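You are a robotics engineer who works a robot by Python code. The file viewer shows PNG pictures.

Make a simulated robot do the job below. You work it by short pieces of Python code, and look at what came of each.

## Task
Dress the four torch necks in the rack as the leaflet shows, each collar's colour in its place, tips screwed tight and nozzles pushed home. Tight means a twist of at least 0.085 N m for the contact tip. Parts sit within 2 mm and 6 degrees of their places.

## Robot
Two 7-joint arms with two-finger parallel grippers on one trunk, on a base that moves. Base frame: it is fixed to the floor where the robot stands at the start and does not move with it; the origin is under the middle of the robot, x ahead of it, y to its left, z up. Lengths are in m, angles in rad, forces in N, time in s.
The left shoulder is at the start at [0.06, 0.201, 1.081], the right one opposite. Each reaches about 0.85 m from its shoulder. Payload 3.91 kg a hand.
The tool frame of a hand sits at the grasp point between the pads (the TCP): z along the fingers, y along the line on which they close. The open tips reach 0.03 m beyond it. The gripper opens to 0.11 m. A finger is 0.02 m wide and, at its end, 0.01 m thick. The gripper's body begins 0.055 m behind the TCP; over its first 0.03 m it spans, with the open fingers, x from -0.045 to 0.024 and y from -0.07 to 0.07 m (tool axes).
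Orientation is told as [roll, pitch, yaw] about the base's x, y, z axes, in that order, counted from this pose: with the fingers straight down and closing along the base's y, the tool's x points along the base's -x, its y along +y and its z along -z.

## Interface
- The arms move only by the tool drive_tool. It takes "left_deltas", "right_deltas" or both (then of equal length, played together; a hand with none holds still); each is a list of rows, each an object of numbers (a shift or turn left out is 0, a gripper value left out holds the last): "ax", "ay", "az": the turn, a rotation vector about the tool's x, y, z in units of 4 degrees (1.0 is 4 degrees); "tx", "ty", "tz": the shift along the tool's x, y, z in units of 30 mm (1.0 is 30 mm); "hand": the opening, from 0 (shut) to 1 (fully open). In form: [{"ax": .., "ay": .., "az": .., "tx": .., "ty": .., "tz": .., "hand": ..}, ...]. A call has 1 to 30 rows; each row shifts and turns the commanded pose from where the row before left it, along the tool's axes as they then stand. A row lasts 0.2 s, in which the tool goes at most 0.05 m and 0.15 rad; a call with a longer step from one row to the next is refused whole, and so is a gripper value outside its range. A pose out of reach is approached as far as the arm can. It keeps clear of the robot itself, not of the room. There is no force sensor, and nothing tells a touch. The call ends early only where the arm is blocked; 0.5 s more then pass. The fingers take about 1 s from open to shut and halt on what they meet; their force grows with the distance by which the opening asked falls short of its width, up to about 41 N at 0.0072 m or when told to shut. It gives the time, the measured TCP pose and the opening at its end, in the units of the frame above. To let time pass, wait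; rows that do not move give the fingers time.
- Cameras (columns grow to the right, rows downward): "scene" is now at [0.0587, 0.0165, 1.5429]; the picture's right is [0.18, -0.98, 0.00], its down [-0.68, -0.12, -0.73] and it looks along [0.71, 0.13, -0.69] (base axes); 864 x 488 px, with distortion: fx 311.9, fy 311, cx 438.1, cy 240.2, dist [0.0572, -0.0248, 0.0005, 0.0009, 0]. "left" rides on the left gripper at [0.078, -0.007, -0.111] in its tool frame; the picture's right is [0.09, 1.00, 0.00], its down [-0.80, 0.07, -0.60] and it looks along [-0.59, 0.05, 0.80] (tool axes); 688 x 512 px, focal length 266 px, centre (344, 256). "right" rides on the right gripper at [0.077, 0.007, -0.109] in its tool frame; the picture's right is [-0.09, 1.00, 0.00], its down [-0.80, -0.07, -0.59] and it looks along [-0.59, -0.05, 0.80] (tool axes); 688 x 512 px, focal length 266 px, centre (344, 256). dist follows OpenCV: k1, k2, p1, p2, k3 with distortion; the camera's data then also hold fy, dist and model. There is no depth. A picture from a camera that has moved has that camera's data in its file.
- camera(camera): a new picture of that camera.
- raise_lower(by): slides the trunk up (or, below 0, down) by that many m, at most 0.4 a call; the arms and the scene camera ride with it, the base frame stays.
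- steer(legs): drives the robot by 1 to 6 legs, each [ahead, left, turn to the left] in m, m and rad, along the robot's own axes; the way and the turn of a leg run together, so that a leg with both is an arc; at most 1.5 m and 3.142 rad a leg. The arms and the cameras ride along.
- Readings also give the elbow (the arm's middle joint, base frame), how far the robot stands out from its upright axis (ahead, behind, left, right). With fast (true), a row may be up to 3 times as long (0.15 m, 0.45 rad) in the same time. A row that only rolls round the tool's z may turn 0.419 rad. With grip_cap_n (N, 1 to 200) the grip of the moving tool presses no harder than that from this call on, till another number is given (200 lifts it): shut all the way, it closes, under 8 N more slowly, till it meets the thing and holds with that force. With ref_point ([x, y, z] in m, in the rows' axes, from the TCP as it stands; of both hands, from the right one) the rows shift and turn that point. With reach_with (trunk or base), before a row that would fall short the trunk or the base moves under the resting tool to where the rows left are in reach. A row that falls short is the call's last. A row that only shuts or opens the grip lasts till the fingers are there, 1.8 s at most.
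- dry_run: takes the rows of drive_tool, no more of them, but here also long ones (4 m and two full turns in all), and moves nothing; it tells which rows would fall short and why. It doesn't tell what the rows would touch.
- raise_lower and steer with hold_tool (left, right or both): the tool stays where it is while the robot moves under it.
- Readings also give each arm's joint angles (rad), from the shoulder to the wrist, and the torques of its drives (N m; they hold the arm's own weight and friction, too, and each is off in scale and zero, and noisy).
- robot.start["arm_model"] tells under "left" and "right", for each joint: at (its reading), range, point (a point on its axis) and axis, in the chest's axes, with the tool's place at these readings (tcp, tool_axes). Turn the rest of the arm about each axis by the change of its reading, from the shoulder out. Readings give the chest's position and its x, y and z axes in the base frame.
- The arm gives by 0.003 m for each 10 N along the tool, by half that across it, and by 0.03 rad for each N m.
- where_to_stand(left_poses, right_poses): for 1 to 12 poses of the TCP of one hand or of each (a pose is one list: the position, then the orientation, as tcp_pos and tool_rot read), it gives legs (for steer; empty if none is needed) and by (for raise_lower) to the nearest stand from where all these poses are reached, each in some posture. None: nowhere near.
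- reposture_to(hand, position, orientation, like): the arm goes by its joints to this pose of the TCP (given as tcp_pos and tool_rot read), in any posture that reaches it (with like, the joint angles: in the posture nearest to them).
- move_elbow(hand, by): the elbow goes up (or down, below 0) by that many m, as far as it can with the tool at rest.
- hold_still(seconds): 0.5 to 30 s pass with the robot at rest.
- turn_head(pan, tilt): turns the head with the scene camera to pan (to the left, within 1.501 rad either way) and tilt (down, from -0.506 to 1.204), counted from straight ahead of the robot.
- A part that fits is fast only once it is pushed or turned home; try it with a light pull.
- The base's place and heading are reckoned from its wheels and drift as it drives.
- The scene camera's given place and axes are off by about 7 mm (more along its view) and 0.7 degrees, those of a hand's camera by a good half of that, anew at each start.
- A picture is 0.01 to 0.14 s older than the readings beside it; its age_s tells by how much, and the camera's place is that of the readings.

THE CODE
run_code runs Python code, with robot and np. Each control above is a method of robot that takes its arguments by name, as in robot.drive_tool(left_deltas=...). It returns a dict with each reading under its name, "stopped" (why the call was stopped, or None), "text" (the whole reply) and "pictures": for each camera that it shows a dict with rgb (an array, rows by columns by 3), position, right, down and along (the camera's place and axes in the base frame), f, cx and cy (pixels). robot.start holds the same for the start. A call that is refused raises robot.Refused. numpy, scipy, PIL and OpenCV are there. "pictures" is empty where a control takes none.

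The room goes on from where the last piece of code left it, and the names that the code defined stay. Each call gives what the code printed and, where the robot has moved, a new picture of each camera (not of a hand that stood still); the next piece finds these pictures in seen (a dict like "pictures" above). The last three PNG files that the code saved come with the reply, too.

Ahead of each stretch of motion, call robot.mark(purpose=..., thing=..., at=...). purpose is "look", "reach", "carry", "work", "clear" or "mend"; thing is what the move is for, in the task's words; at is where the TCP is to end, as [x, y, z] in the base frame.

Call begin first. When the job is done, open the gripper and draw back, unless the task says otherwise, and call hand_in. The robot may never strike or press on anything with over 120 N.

Request:
begin()

```text
The code runs in /workdir/runs/start0.
time: 0.0
left_tcp_pos: [0.3728, 0.2441, 1.2539]
left_tool_rot: [0.0, 0.003, 0.002]
left_finger_gap: 0.1098
left_joint angles: [-0.202, 0.044, 0.084, 1.424, -0.346, 1.765, 0.236]
left_joint torques: [-2.37, -5.79, 2.11, -6.1, -0.03, 0.04, -0.02]
left_elbow: [0.0765, 0.3163, 1.3996]
right_tcp_pos: [0.3037, -0.0563, 1.3029]
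right_tool_rot: [-0.001, 0.002, 0.0]
right_finger_gap: 0.1097
right_joint angles: [-0.504, 0.195, 0.443, 1.33, -0.3, 1.913, 0.89]
right_joint torques: [-2.26, -5.22, 2.02, -6.17, 0.02, 0.07, -0.08]
right_elbow: [0.1175, -0.283, 1.4049]
trunk travel left (down, up): [-0.525, 0.065]
robot x, y, heading: [0.0013, -0.0001, 0.002]
stands out: [0.419, 0.287, 0.385, 0.365]
chest position: [0.0011, 0.0004, 1.0793]
chest axes: [[1.0, 0.0, -0.0011], [0.0, 1.0, -0.0004], [0.0011, 0.0004, 1.0]]
head pan, tilt: [0.182, 0.757]
at 0 s; pictures: scene, right, left
```

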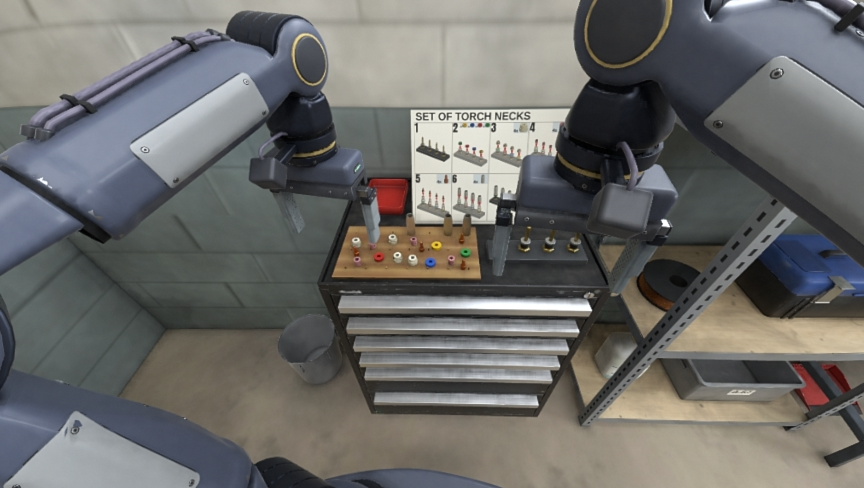

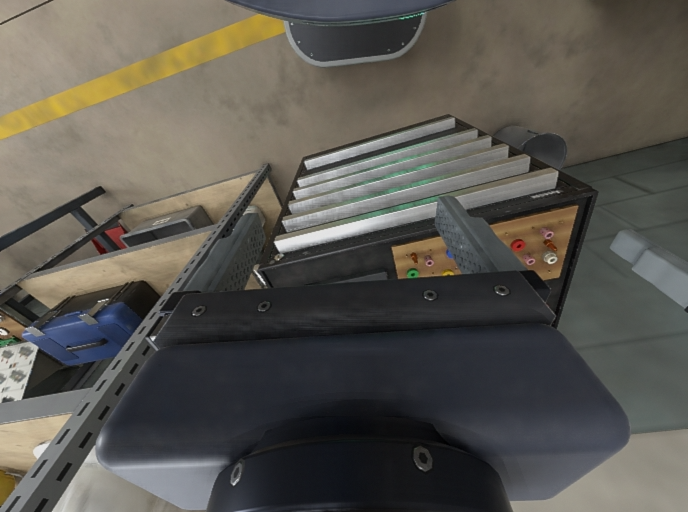

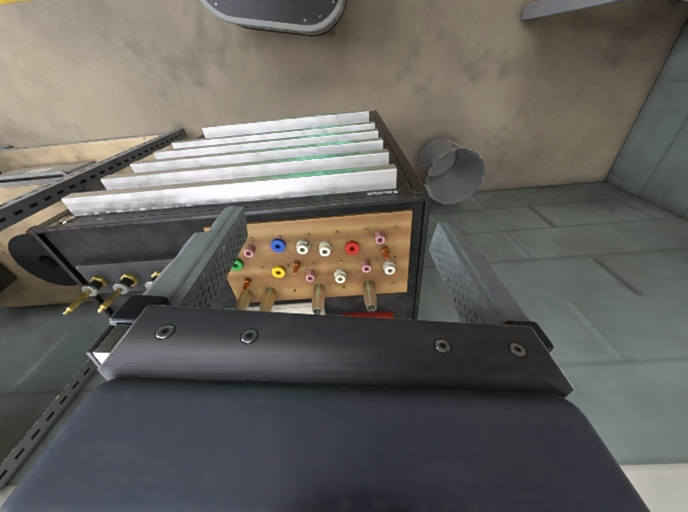

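```python
from PIL import Image
import cv2, json
print(robot.start.keys())
for k,v in robot.start.items():
    if k not in('pictures','text'): print(k,v)
p=robot.start['pictures']
for k in p: print(k,{a:(b if a!='rgb' else b.shape) for a,b in p[k].items()})
def crop(pic,x0,y0,x1,y1,s,name):
    im=Image.fromarray(np.asarray(pic['rgb']).astype(np.uint8)).crop((x0,y0,x1,y1)).resize((int((x1-x0)*s),int((y1-y0)*s)),Image.LANCZOS); im.save(name)
crop(p['scene'],400,100,600,235,6,'a.png')
crop(p['scene'],320,195,620,300,5,'b.png')
```

```text
dict_keys(['stopped', 'text', 'time', 'left_tcp_pos', 'left_tool_rot', 'left_finger_gap', 'left_joint angles', 'left_joint torques', 'left_elbow', 'right_tcp_pos', 'right_tool_rot', 'right_finger_gap', 'right_joint angles', 'right_joint torques', 'right_elbow', 'trunk travel left (down, up)', 'robot x, y, heading', 'stands out', 'chest position', 'chest axes', 'head pan, tilt', 'pictures', 'arm_model'])
stopped None
time 0.0
left_tcp_pos [0.3728, 0.2441, 1.2539]
left_tool_rot [0.0, 0.003, 0.002]
left_finger_gap 0.1098
left_joint angles [-0.202, 0.044, 0.084, 1.424, -0.346, 1.765, 0.236]
left_joint torques [-2.37, -5.79, 2.11, -6.1, -0.03, 0.04, -0.02]
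left_elbow [0.0765, 0.3163, 1.3996]
right_tcp_pos [0.3037, -0.0563, 1.3029]
right_tool_rot [-0.001, 0.002, 0.0]
right_finger_gap 0.1097
right_joint angles [-0.504, 0.195, 0.443, 1.33, -0.3, 1.913, 0.89]
right_joint torques [-2.26, -5.22, 2.02, -6.17, 0.02, 0.07, -0.08]
right_elbow [0.1175, -0.283, 1.4049]
trunk travel left (down, up) [-0.525, 0.065]
robot x, y, heading [0.0013, -0.0001, 0.002]
stands out [0.419, 0.287, 0.385, 0.365]
chest position [0.0011, 0.0004, 1.0793]
chest axes [[1.0, 0.0, -0.0011], [0.0, 1.0, -0.0004], [0.0011, 0.0004, 1.0]]
head pan, tilt [0.182, 0.757]
arm_model {'left': {'at': [-0.20298, 0.04398, 0.08378, 1.42454, -0.34558, 1.76418, 0.23527], 'range': [[-2.25147, 2.25147], [-1.46608, 2.05949], [-2.56563, 2.56563], [0.03491, 2.6529], [-2.86234, 2.86234], [-2.00713, 2.00713], [-3.00197, 3.00197]], 'point': [[0.059, 0.1459, -0.1508], [0.0588, 0.201, 0.0004], [0.063, 0.2349, 0.0958], [0.073, 0.3139, 0.3186], [0.1682, 0.291, 0.338], [0.3707, 0.2425, 0.379], [0.3708, 0.2425, 0.309]], 'axis': [[-0.0011, 0.3426, 0.9395], [0.202, 0.9202, -0.3353], [-0.042, -0.3339, -0.9417], [0.2831, 0.8999, -0.3317], [-0.9541, 0.2288, -0.1933], [0.2331, 0.9724, 0.0007], [-0.0012, -0.0004, 1.0]], 'slides': [False, False, False, False, False, False, False], 'tcp': [0.3709, 0.2426, 0.174], 'tool_axes': [[-1.0, -0.0001, -0.0012], [-0.0001, 1.0, 0.0004], [0.0012, 0.0004, -1.0]]}, 'right': {'at': [-0.50423, 0.196, 0.44331, 1.32924, -0.30107, 1.91253, 0.89082], 'range': [[-2.25147, 2.25147], [-1.46608, 2.05949], [-2.56563, 2.56563], [0.03491, 2.6529], [-2.86234, 2.86234], [-2.00713, 2.00713], [-3.00197, 3.00197]], 'point': [[0.059, -0.1466, -0.1509], [0.0588, -0.2018, 0.0002], [0.076, -0.227, 0.0969], [0.116, -0.2857, 0.3226], [0.1752, -0.2126, 0.3562], [0.3009, -0.0573, 0.4275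], [0.3009, -0.0572, 0.3575]], 'axis': [[0.0011, 0.3432, -0.9393], [-0.4835, 0.8223, 0.3], [0.1694, -0.2483, 0.9538], [-0.8051, 0.5233, 0.2792], [0.5924, 0.7321, 0.3362], [-0.7774, 0.629, 0.0], [0.0008, 0.0009, -1.0]], 'slides': [False, False, False, False, False, False, False], 'tcp': [0.301, -0.0571, 0.2225], 'tool_axes': [[-1.0, 0.0003, -0.0008], [0.0003, 1.0, 0.0009], [0.0008, 0.0009, -1.0]]}}
scene {'position': array([0.0587, 0.0165, 1.5429]), 'right': array([ 1.798e-01, -9.837e-01,  1.000e-04]), 'down': array([-0.6772, -0.1239, -0.7253]), 'along': array([ 0.7134,  0.1303, -0.6885]), 'f': 311.9, 'cx': 438.1, 'cy': 240.2, 'fy': 311.0, 'dist': array([ 0.0572, -0.0248,  0.0005,  0.0009,  0.    ]), 'model': 'radial', 'age_s': 0.023, 'rgb': (488, 864, 3)}
right {'position': array([ 0.2269, -0.0498,  1.4114]), 'right': array([0.0891, 0.996 , 0.001 ]), 'down': array([ 0.8022, -0.0724,  0.5927]), 'along': array([ 0.5904, -0.052 , -0.8054]), 'f': 265.6, 'cx': 344.0, 'cy': 256.0, 'age_s': 0.046, 'rgb': (512, 688, 3)}
left {'position': array([0.297 , 0.2366, 1.3653]), 'right': array([-8.830e-02,  9.961e-01, -8.000e-04]), 'down': array([0.8007, 0.0714, 0.5949]), 'along': array([ 0.5926,  0.0519, -0.8038]), 'f': 265.6, 'cx': 344.0, 'cy': 256.0, 'age_s': 0.022, 'rgb': (512, 688, 3)}
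at 0 s; pictures: a.png, b.png
```

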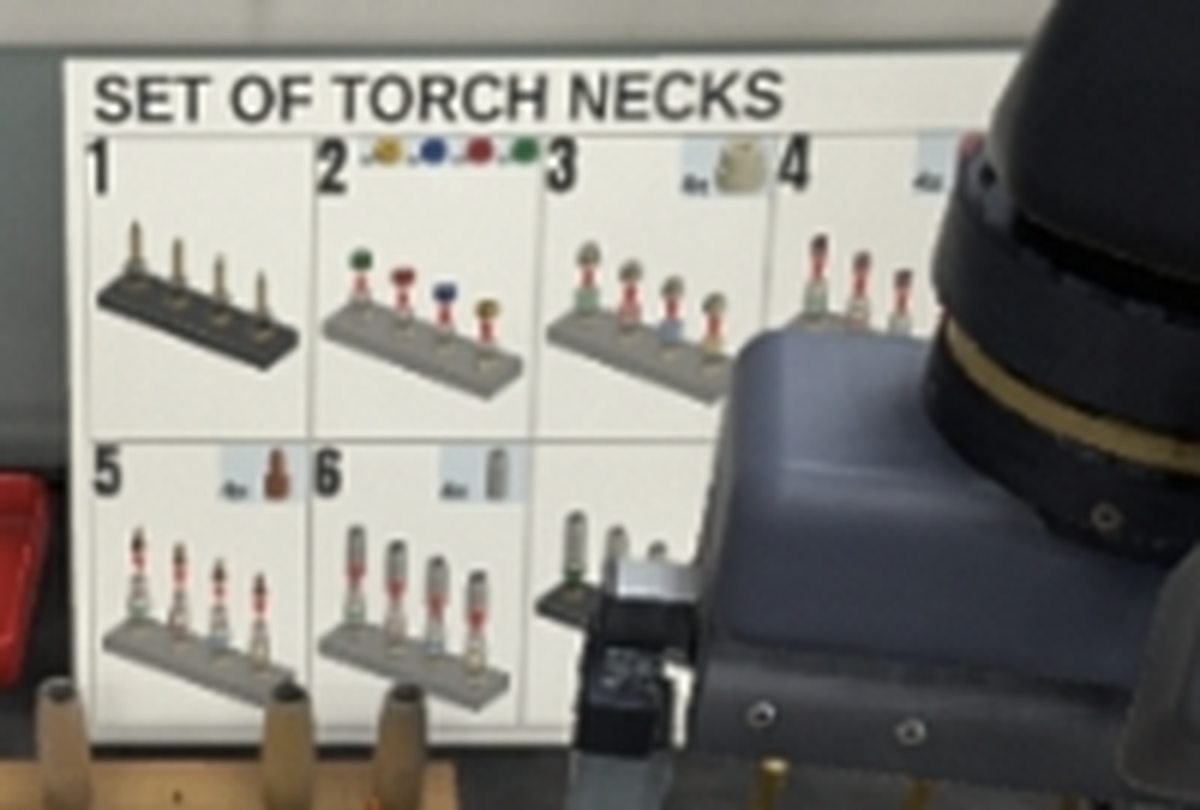

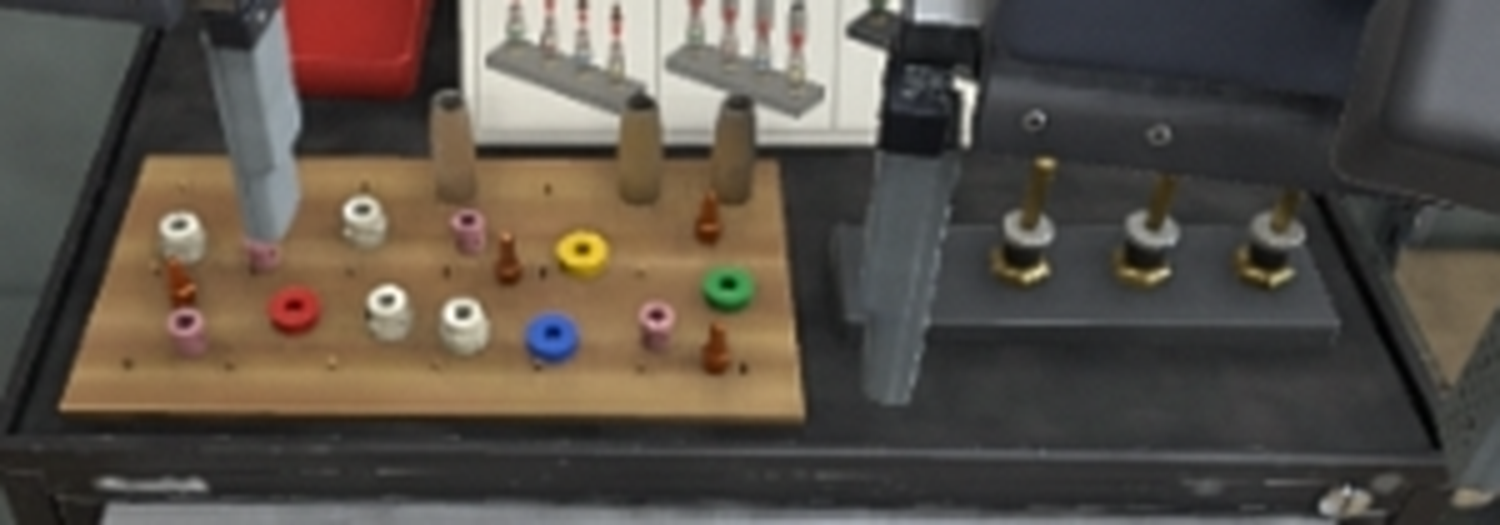

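```python
from scipy.spatial.transform import Rotation as Rot
from scipy.optimize import least_squares
P0=dict(robot.start['pictures'])
def ray(pic,u,v):
    fx=pic['f']; fy=pic.get('fy',fx)
    if 'dist' in pic:
        K=np.array([[fx,0,pic['cx']],[0,fy,pic['cy']],[0,0,1]])
        x,y=cv2.undistortPoints(np.array([[[u,v]]],float),K,np.array(pic['dist'],float))[0,0]
    else: x,y=(u-pic['cx'])/fx,(v-pic['cy'])/fy
    d=np.array(pic['right'])*x+np.array(pic['down'])*y+np.array(pic['along'])
    return np.array(pic['position']),d/np.linalg.norm(d)
def proj(pic,X):
    X=np.atleast_2d(np.array(X,float))-np.array(pic['position'])
    c=np.stack([X@np.array(pic['right']),X@np.array(pic['down']),X@np.array(pic['along'])],1)
    fx=pic['f']; fy=pic.get('fy',fx)
    K=np.array([[fx,0,pic['cx']],[0,fy,pic['cy']],[0,0,1]])
    return cv2.projectPoints(c,np.zeros(3),np.zeros(3),K,np.array(pic.get('dist',np.zeros(5)),float))[0][:,0]
def onz(pic,u,v,z):
    o,d=ray(pic,u,v); return o+d*(z-o[2])/d[2]
def tri(obs):
    A=np.zeros((3,3));b=np.zeros(3)
    for pic,u,v in obs:
        o,d=ray(pic,u,v); M=np.eye(3)-np.outer(d,d);A+=M;b+=M@o
    X=np.linalg.solve(A,b)
    return X,[ (proj(pic,X)[0]-[u,v]).round(1) for pic,u,v in obs]
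np.set_printoptions(precision=4,suppress=True,linewidth=160)
crop(P0['left'],200,190,440,330,6,'a.png')
crop(P0['left'],20,220,240,340,6,'b.png')
crop(P0['right'],370,180,620,300,6,'c.png')
```

```text
at 0 s; pictures: a.png, b.png, c.png
```

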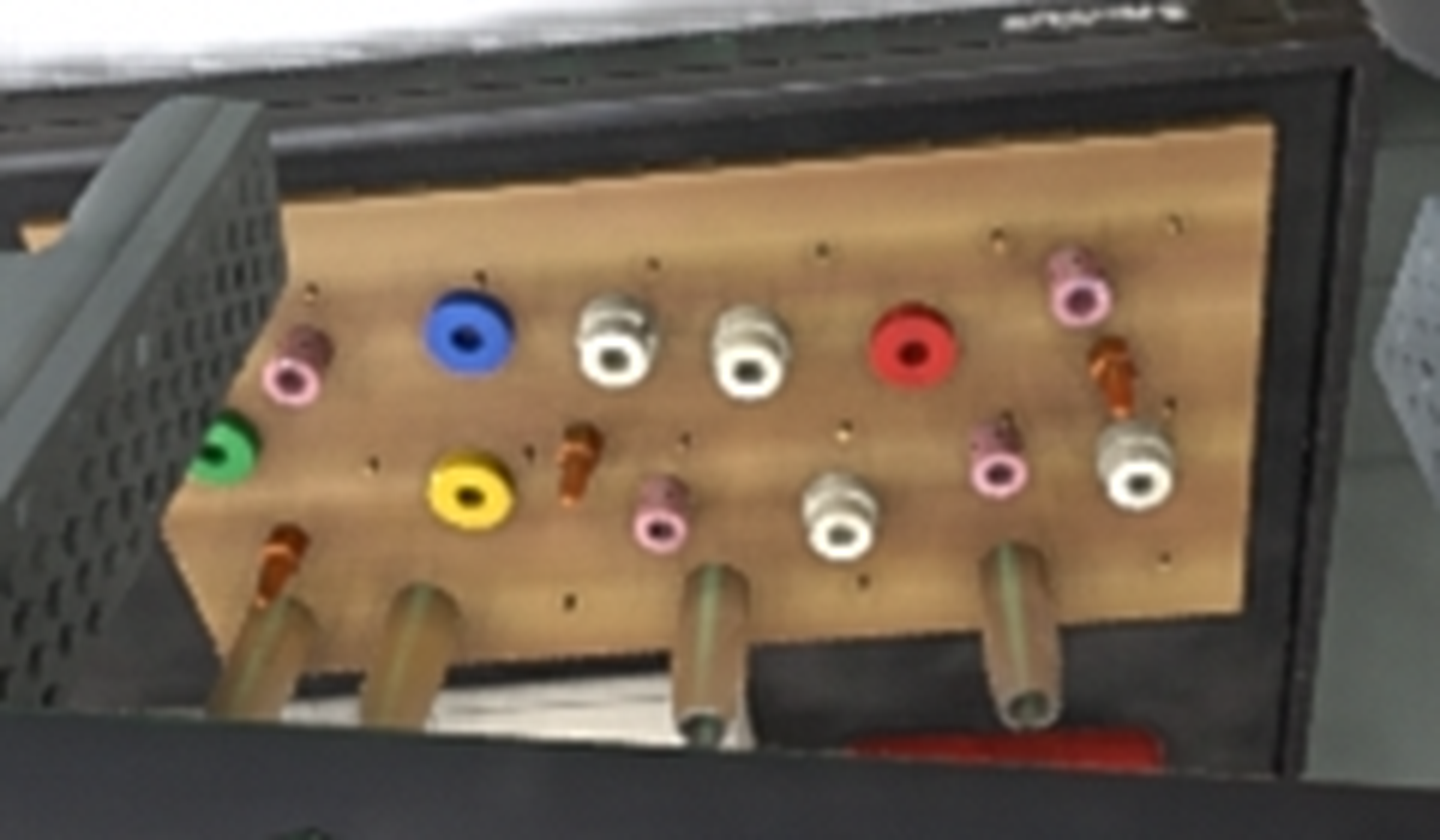

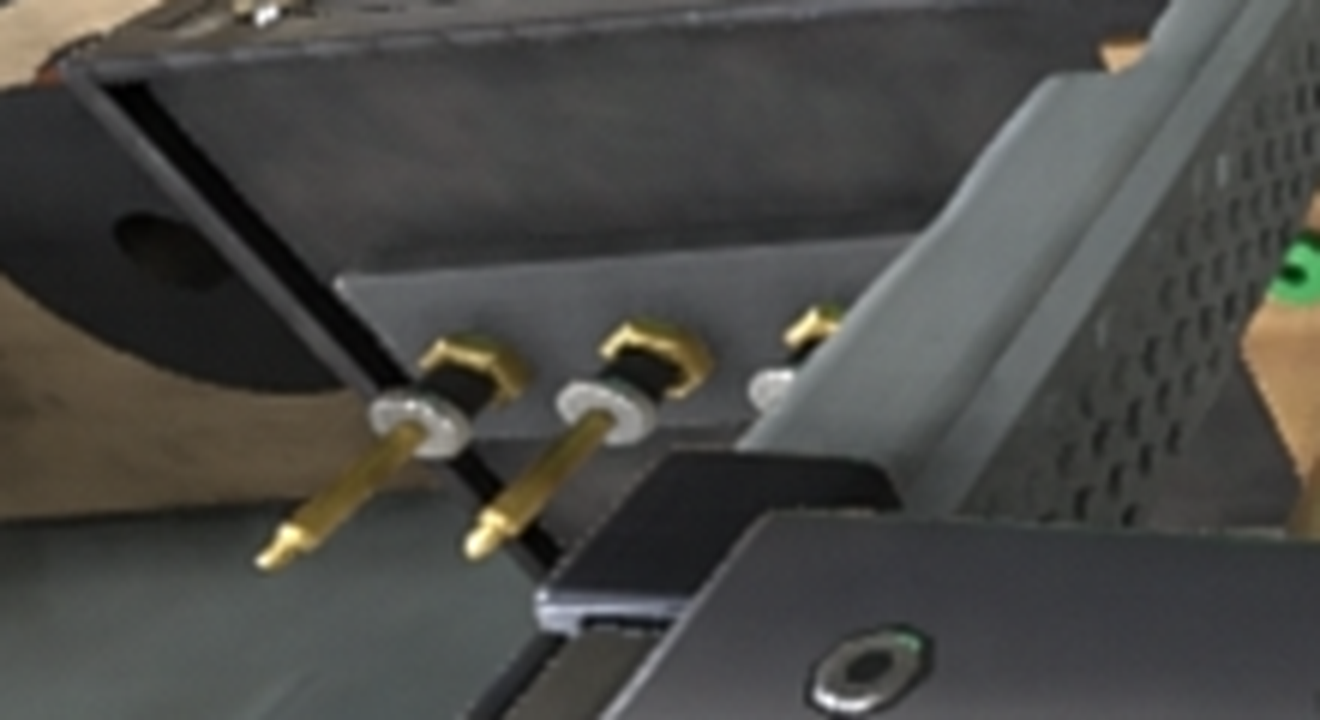

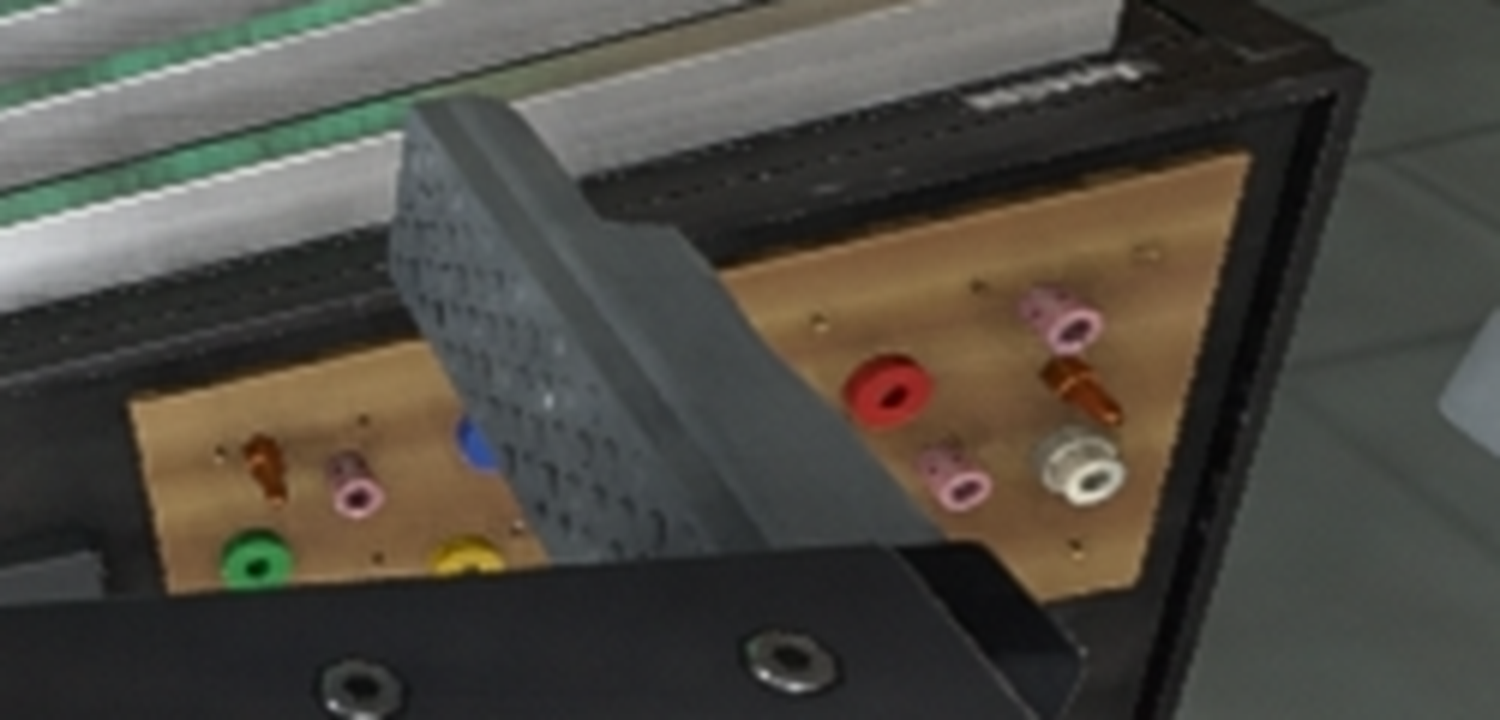

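```python
S=lambda x,y:(P0['scene'],320+x/5-.5,195+y/5-.5)
L=lambda x,y:(P0['left'],200+x/6-.5,190+y/6-.5)
L2=lambda x,y:(P0['left'],20+x/6-.5,220+y/6-.5)
Rr=lambda x,y:(P0['right'],370+x/6-.5,180+y/6-.5)
obs={'red':[S(295,305),L(912,352),Rr(893,394)],'blue':[S(552,332),L(466,340)],'yellow':[S(582,247),L(469,496)],'green':[S(728,284),L(212,453),Rr(257,567)],
'w1':[S(180,223),L(1139,484),Rr(1098,481)],'w2':[S(362,209),L(841,535)],'w3':[S(387,300),L(747,370)],'w4':[S(463,313),L(614,358)],
'p1':[S(185,322),L(1081,299),Rr(1074,328)],'p2':[L(999,472),Rr(964,489)],'p3':[S(468,219),L(660,529)],'p4':[S(657,315),L(291,380),Rr(357,497)],
'bFL':[S(60,408),L(1274,121),Rr(1251,153)],'bFR':[S(805,415),L(22,226),Rr(130,402)],'bBL':[S(146,156),L(1243,610),Rr(1137,585)],
'n2':[S(450,102),L(703,730)],
't1':[S(174,262),L(1122,413),Rr(1117,418)],'t2':[S(506,235),L(570,500)],'t3':[S(711,194),L(263,600)],'t4':[S(717,326),Rr(278,499)],
'f4':[S(1277,231),L2(420,423)],'f3':[S(1152,230),L2(606,411)],'rFR':[S(1338,322),L2(340,283)]}
for k,o in obs.items():
    X,e=tri(o); print(k,X,e)
```

```text
red [0.5629 0.2694 0.9725] [array([-3.3,  1. ]), array([-2.2, -2.5]), array([-1.9,  4. ])]
blue [0.591  0.1354 0.9512] [array([-0.1,  0.2]), array([-0.1,  0.2])]
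yellow [0.6571 0.1321 0.9497] [array([-0.1,  0.2]), array([-0.1,  0.3])]
green [0.617  0.0582 0.9749] [array([-3.7,  0.2]), array([-1.3, -3. ]), array([-2.9,  3.4])]
w1 [0.5973 0.3417 0.9848] [array([-3.5,  1. ]), array([-2.8, -2.5]), array([-1.4,  4.1])]
w2 [0.6655 0.2594 0.9482] [array([-0.2,  0.4]), array([-0.2,  0.6])]
w3 [0.5926 0.2238 0.9557] [array([-0.3,  0.5]), array([-0.3,  0.7])]
w4 [0.5906 0.1823 0.9565] [array([-0.2,  0.3]), array([-0.2,  0.4])]
p1 [0.5358 0.3148 0.9798] [array([-3.2,  1. ]), array([-2.3, -2.3]), array([-1.7,  3.9])]
p2 [0.5993 0.3049 0.9782] [array([ 0.4, -3.2]), array([0.1, 2.9])]
p3 [0.6629 0.1973 0.9539] [array([-0.1,  0.3]), array([-0.1,  0.4])]
p4 [0.5812 0.0889 0.9827] [array([-3.6,  0.3]), array([-1.5, -2.8]), array([-2.8,  3.4])]
bFL [0.4861 0.3615 0.9622] [array([-3.4,  1.3]), array([-3. , -1.4]), array([-1.3,  3.6])]
bFR [0.5461 0.0124 0.9653] [array([-3.9,  0.1]), array([-1.4, -2.8]), array([-3.3,  3.2])]
bBL [0.6652 0.3925 0.9653] [array([-3.5,  0.9]), array([-3. , -2.2]), array([-1.1,  3.6])]
n2 [0.7141 0.2172 0.9951] [array([ 0.1, -0.2]), array([ 0.1, -0.3])]
t1 [0.5636 0.3297 0.9931] [array([-3.5,  0.5]), array([-2.6, -3.1]), array([-1.9,  4.1])]
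t2 [0.6386 0.1696 0.9696] [array([-0.1,  0.2]), array([-0.1,  0.3])]
t3 [0.6882 0.0662 0.9729] [array([ 0. , -0.1]), array([ 0. , -0.1])]
t4 [0.5076 0.0455 1.062 ] [array([0. , 0.1]), array([0., 0.])]
f4 [ 0.696  -0.2222  0.9901] [array([ 0.2, -0.9]), array([ 0.4, -1.2])]
f3 [ 0.6855 -0.1605  0.9899] [array([ 0.2, -0.8]), array([ 0.4, -1.2])]
rFR [ 0.6664 -0.2565  0.9592] [array([ 0.2, -0.7]), array([ 0.4, -1. ])]
at 0 s; pictures: none, as the robot has not moved
```

```python
sc=P0['scene']
for n,(u,v,z) in {'cabFL':(318,284,.95),'cabFR':(612,290,.95),'footL':(371,413,0),'footR':(538,417,0),'post foot':(583,424,0),'bin':(318,380,0),'wallcorner':(166,330,0),'wall':(280,328,0),
  'leafBL':(415,224,.935),'leafB':(490,224,.935),'boardFL':(332,277,.94),'boardFR':(481,278,.94),'boardBL':(349,226,.94),'boardBR':(476,227,.94),'rackFL':(489,259,.955),'rackFR':(587.6,259.4,.955),'rackBL':(486.5,240,.955)}.items():
    X=onz(sc,u,v,z); c,s=np.cos(.175),np.sin(.175)
    print(n,X,'aligned',np.array([c*X[0]+s*X[1],-s*X[0]+c*X[1]]))
for z in (0.1,0.2,0.3):
    print('base',z,onz(P0['left'],310,36,z),onz(P0['left'],230,24,z),onz(P0['right'],322,66,z),onz(P0['right'],400,58,z))
print('handle L',tri([(sc,339,300),(P0['left'],397,175),(P0['right'],557,176)]))
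print('handle R',tri([(sc,591,305),(P0['left'],66,205),(P0['right'],277,244)]))
crop(sc,300,80,864,488,2.5,'a.png')
crop(P0['right'],0,0,688,400,2,'b.png')
import inspect
print([m for m in dir(robot) if not m.startswith('_')])
```

```text
cabFL [0.4717 0.3835 0.95  ] aligned [0.5313 0.2955]
cabFR [ 0.5799 -0.2998  0.95  ] aligned [ 0.5188 -0.3962]
footL [0.4931 0.402  0.    ] aligned [0.5556 0.31  ]
footR [ 0.6132 -0.3326  0.    ] aligned [ 0.5459 -0.4342]
post foot [ 0.6228 -0.5225  0.    ] aligned [ 0.5223 -0.6229]
bin [0.5874 0.7022 0.    ] aligned [0.7007 0.5892]
wallcorner [0.7004 1.6263 0.    ] aligned [0.9728 1.4795]
wall [0.8135 1.0344 0.    ] aligned [0.9811 0.877 ]
leafBL [0.7457 0.2123 0.935 ] aligned [0.7712 0.0792]
leafB [ 0.7859 -0.0083  0.935 ] aligned [ 0.7724 -0.145 ]
boardFL [0.5052 0.3658 0.94  ] aligned [0.5612 0.2723]
boardFR [0.5681 0.0012 0.94  ] aligned [ 0.5596 -0.0977]
boardBL [0.6961 0.399  0.94  ] aligned [0.755  0.2717]
boardBR [0.759  0.0313 0.94  ] aligned [ 0.7528 -0.1013]
rackFL [ 0.6222 -0.0135  0.955 ] aligned [ 0.6103 -0.1216]
rackFR [ 0.6664 -0.2585  0.955 ] aligned [ 0.6112 -0.3706]
rackBL [ 0.6925 -0.0023  0.955 ] aligned [ 0.6815 -0.1228]
base 0.1 [0.2391 0.1051 0.1   ] [ 0.2311 -0.1823  0.1   ] [ 0.2367 -0.138   0.1   ] [0.2386 0.1731 0.1   ]
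base 0.2 [0.2437 0.1155 0.2   ] [ 0.2363 -0.1492  0.2   ] [ 0.2359 -0.1313  0.2   ] [0.2377 0.1561 0.2   ]
base 0.3 [0.2483 0.1259 0.3   ] [ 0.2415 -0.1161  0.3   ] [ 0.2352 -0.1246  0.3   ] [0.2368 0.1391 0.3   ]
handle L (array([0.4439, 0.3328, 0.9253]), [array([-3.4,  2.7]), array([-3.4, -0.8]), array([-0.5,  4.7])])
handle R (array([ 0.5429, -0.2394,  0.9286]), [array([-7.1, -0.7]), array([-0.8, -3.5]), array([-6.1,  3.4])])
['Refused', 'start']
at 0 s; pictures: a.png, b.png
```

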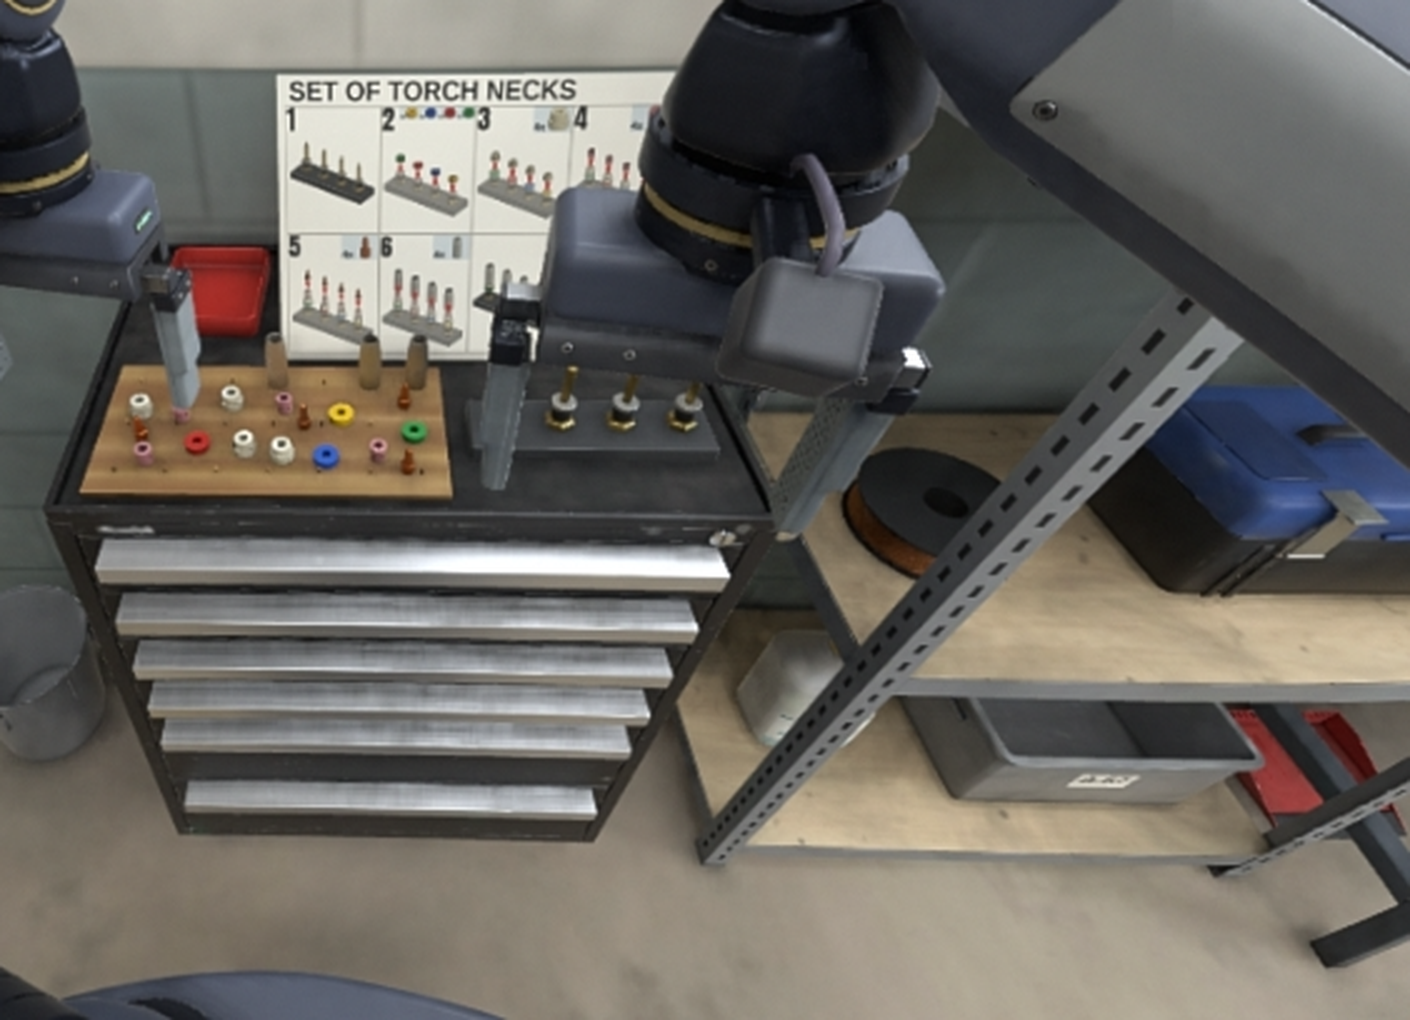

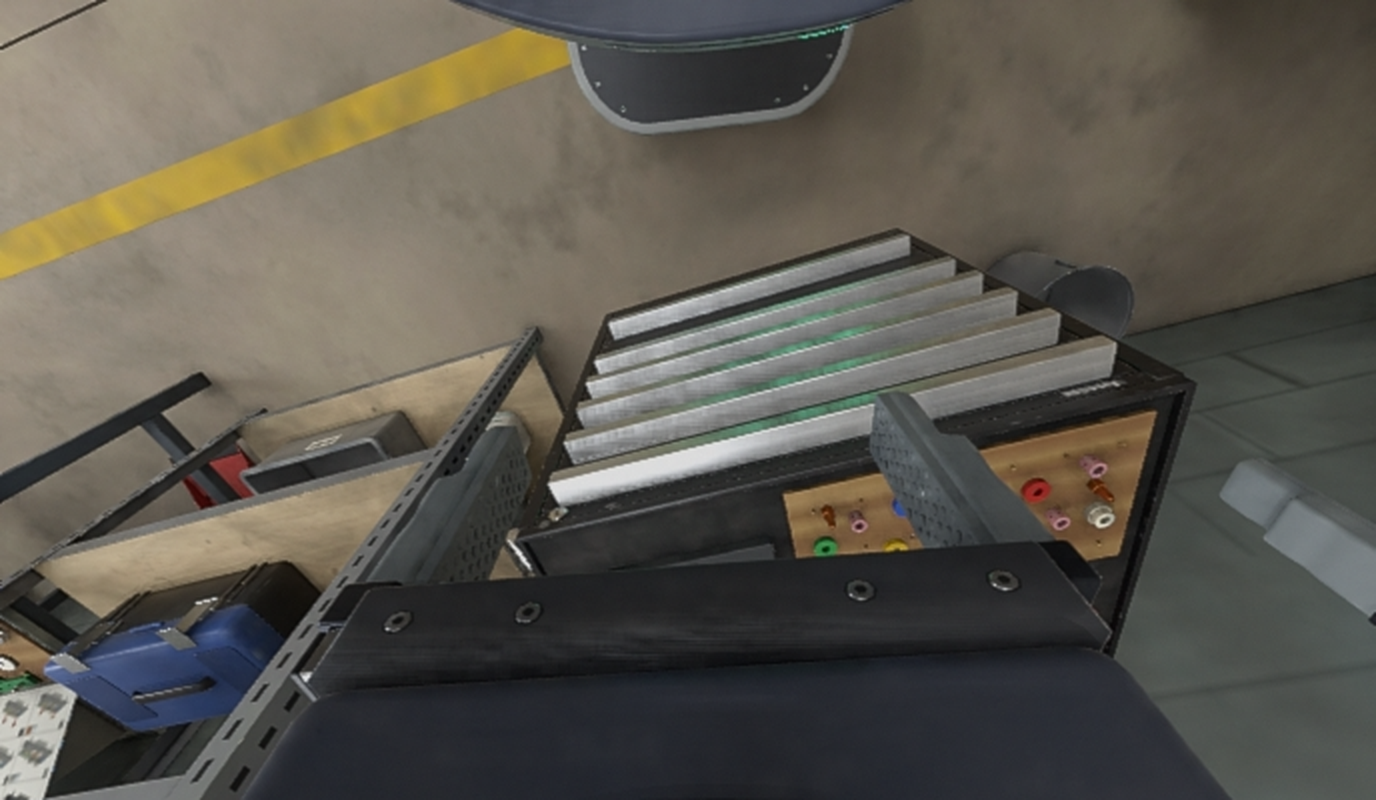

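```python
AM=robot.start['arm_model']
def fk(side,q):
    m=AM[side]; R=np.eye(3); t=np.zeros(3); pts=[]
    for i in range(7):
        a=np.array(m['axis'][i]);a/=np.linalg.norm(a); p=np.array(m['point'][i])
        pts.append(R@p+t)
        Ri=Rot.from_rotvec(a*(q[i]-m['at'][i])).as_matrix()
        t=R@(p-Ri@p)+t; R=R@Ri
    return R@np.array(m['tcp'])+t, R@np.array(m['tool_axes']).T, np.array(pts)
R0=np.diag([-1.,1,-1])
def Rtool(rpy): return Rot.from_euler('xyz',rpy).as_matrix()@R0
def ik(side,p,R,q0):
    rg=np.array(AM[side]['range']); q0=np.clip(q0,rg[:,0]+.02,rg[:,1]-.02)
    def f(q):
        pp,RR,_=fk(side,q); return np.r_[(pp-p)*10,Rot.from_matrix(RR@R.T).as_rotvec()*2,(q-q0)*.01]
    r=least_squares(f,q0,bounds=(rg[:,0]+.01,rg[:,1]-.01)); return r.x,np.linalg.norm(r.fun[:6])
for stand in [(0.15,-0.22)]:
  for n,(x,y,z) in {'w1':(.66,.24,.975),'p1':(.59,.22,.975),'n1':(.73,.19,1.13),'n4':(.73,-.07,1.13),'green':(.64,-.05,.975),'neck1':(.645,-.15,1.15),'neck4':(.645,-.34,1.15),'neck4lo':(.645,-.34,1.02)}.items():
    q,e=ik('left',np.array([x-stand[0],y-stand[1],z-1.0793]),Rtool([0,0,0]),np.array(AM['left']['at']))
    print(n,q.round(2),round(e,4),fk('left',q)[2][3].round(2))
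for p,rpy in [((.30,-.22,1.13),(0,-.4,.7)),((.29,-.22,1.08),(0,-.7,.75)),((.27,-.25,1.15),(0,0,0))]:
    q,e=ik('right',np.array(p)-[0,0,1.0793],Rtool(rpy),np.array(AM['right']['at'])); print(q.round(2),round(e,4),fk('right',q)[2][[3,5]].round(2), Rtool(rpy)[:,2])
c,s=np.cos(.172),np.sin(.172)
A2B=lambda x,y,z:[c*x-s*y,s*x+c*y,z,0,0,.172]
print(robot.where_to_stand(left_poses=[A2B(.66,.24,.975),A2B(.73,.19,1.13),A2B(.73,-.07,1.13),A2B(.645,-.34,1.15),A2B(.645,-.34,1.02)]))
```

```text
w1 [ 0.43  0.63 -0.    1.24 -0.35  1.15 -0.31] 0.0001 [0.24 0.37 0.23]
p1 [ 0.41  0.44 -0.07  1.57 -0.34  1.   -0.31] 0.0001 [0.19 0.36 0.27]
n1 [ 0.22  0.74  0.04  0.64 -0.37  1.69 -0.25] 0.0002 [0.28 0.33 0.22]
n4 [-0.22  0.74  0.06  0.92 -0.38  1.58  0.29] 0.0001 [0.28 0.24 0.25]
green [-0.13  0.61  0.03  1.64 -0.43  1.    0.41] 0.0001 [0.25 0.27 0.27]
neck1 [-0.4   0.58  0.1   1.22 -0.36  1.52  0.54] 0.0 [0.23 0.23 0.29]
neck4 [-0.7   0.98  0.09  0.73 -0.33  1.68  0.77] 0.0001 [0.27 0.1  0.24]
neck4lo [-0.64  1.02  0.08  1.06 -0.35  1.31  0.82] 0.0001 [0.29 0.1  0.23]
[-0.62 -0.41 -0.36  2.16 -0.33  1.12 -0.37] 0.0002 [[-0.05 -0.38  0.26]
 [ 0.24 -0.27  0.24]] [ 0.2978  0.2509 -0.9211]
[-1.06 -0.83 -0.74  2.41 -0.7   0.94 -0.19] 0.0002 [[-0.06 -0.48  0.14]
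 [ 0.19 -0.31  0.16]] [ 0.4714  0.4391 -0.7648]
[-0.31 -0.27 -0.06  2.01 -0.36  1.5   0.29] 0.0001 [[-0.03 -0.34  0.3 ]
 [ 0.27 -0.25  0.28]] [ 0.  0. -1.]
{'stopped': None, 'text': 'legs: [[0.225, -0.15, 0.0], [0.0, 0.0, -0.262]]\nby: 0.0', 'legs': [[0.225, -0.15, 0.0], [0.0, 0.0, -0.262]], 'by': 0.0, 'pictures': {}}
at 0 s; pictures: scene
```

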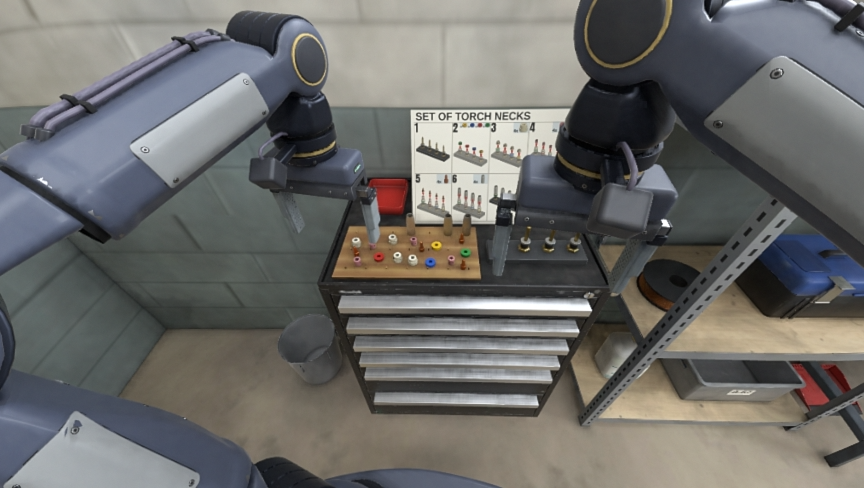

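```python
robot.mark(purpose='reach',thing='green collar',at=[0.53,0.13,1.254])
r=robot.steer(legs=[[0.187,-0.195,0.172]])
print(r['text'])
```

```text
time: 2.2
left_tcp_pos: [0.5254, 0.1285, 1.253]
left_tool_rot: [-0.002, 0.001, 0.176]
left_finger_gap: 0.1098
left_joint angles: [-0.202, 0.044, 0.084, 1.424, -0.346, 1.765, 0.236]
left_joint torques: [-2.63, -5.65, 1.93, -6.29, -0.03, 0.09, -0.01]
left_elbow: [0.2178, 0.1444, 1.3977]
right_tcp_pos: [0.5088, -0.1792, 1.3018]
right_tool_rot: [0.0, 0.003, 0.175]
right_finger_gap: 0.1097
right_joint angles: [-0.504, 0.197, 0.443, 1.328, -0.3, 1.913, 0.89]
right_joint torques: [-2.09, -5.07, 1.98, -6.35, 0.08, 0.08, -0.11]
right_elbow: [0.3653, -0.4354, 1.4034]
trunk travel left (down, up): [-0.525, 0.065]
robot x, y, heading: [0.1973, -0.1764, 0.178]
stands out: [0.42, 0.287, 0.384, 0.365]
chest position: [0.201, -0.1755, 1.0813]
chest axes: [[0.9846, 0.1748, -0.0014], [-0.1748, 0.9846, -0.0002], [0.0014, 0.0004, 1.0]]
head pan, tilt: [0.182, 0.757]
at 2 s; pictures: scene, right, left
```

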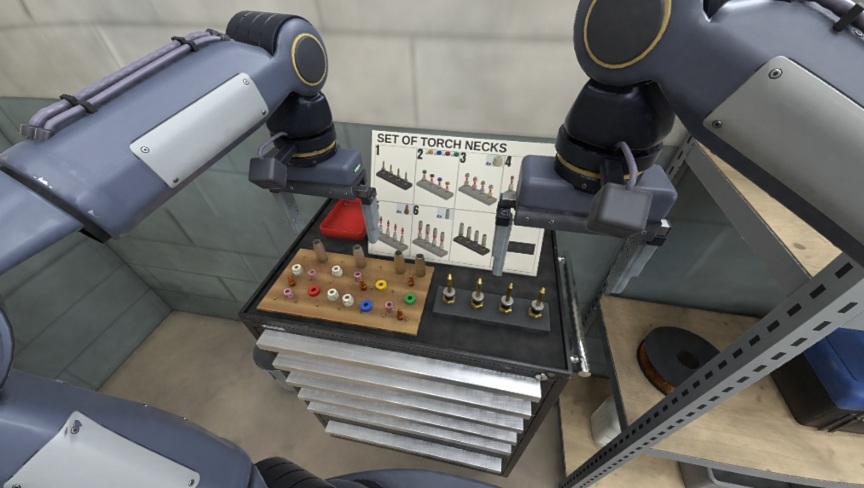

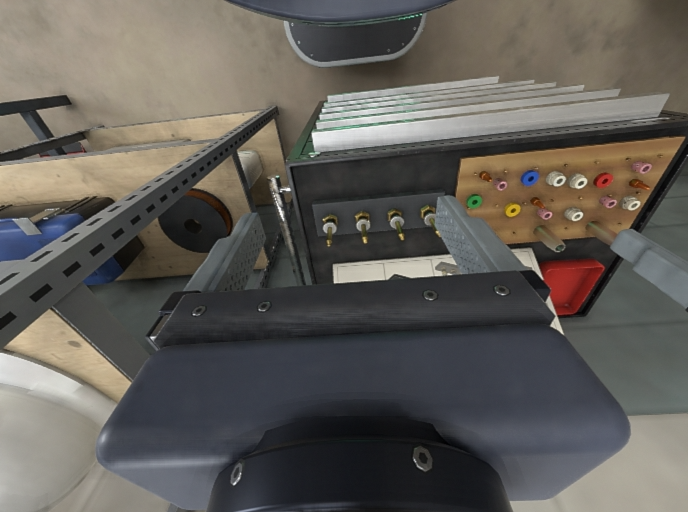

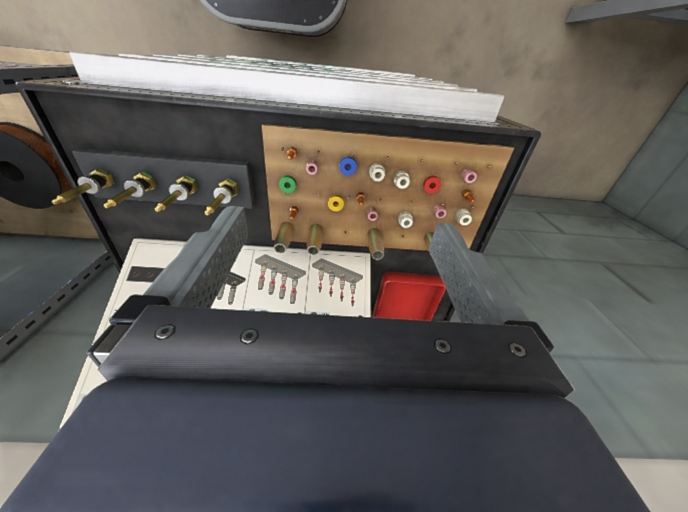

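```python
P1=dict(seen); S1=r
crop(P1['scene'],365,125,555,285,7,'a.png')
crop(P1['left'],40,140,270,250,6.5,'b.png')
crop(P1['left'],250,115,520,275,5.5,'c.png')
for k in P1: print(k,{a:b for a,b in P1[k].items() if a!='rgb'})
```

```text
scene {'position': array([ 0.255 , -0.1499,  1.5429]), 'right': array([ 0.349 , -0.9371, -0.0001]), 'down': array([-0.6454, -0.2403, -0.7251]), 'along': array([ 0.6794,  0.2531, -0.6887]), 'f': 311.9, 'cx': 438.1, 'cy': 240.2, 'fy': 311.0, 'dist': array([ 0.0572, -0.0248,  0.0005,  0.0009,  0.    ]), 'model': 'radial', 'age_s': 0.044}
right {'position': array([ 0.4314, -0.1853,  1.4111]), 'right': array([-0.0866,  0.9962,  0.0002]), 'down': array([0.8036, 0.0697, 0.5911]), 'along': array([ 0.5888,  0.0514, -0.8066]), 'f': 265.6, 'cx': 344.0, 'cy': 256.0, 'age_s': 0.034}
left {'position': array([0.4498, 0.1085, 1.3646]), 'right': array([-0.2622,  0.965 ,  0.0008]), 'down': array([0.7779, 0.2109, 0.592 ]), 'along': array([ 0.5711,  0.1558, -0.806 ]), 'f': 265.6, 'cx': 344.0, 'cy': 256.0, 'age_s': 0.043}
at 2 s; pictures: a.png, b.png, c.png
```

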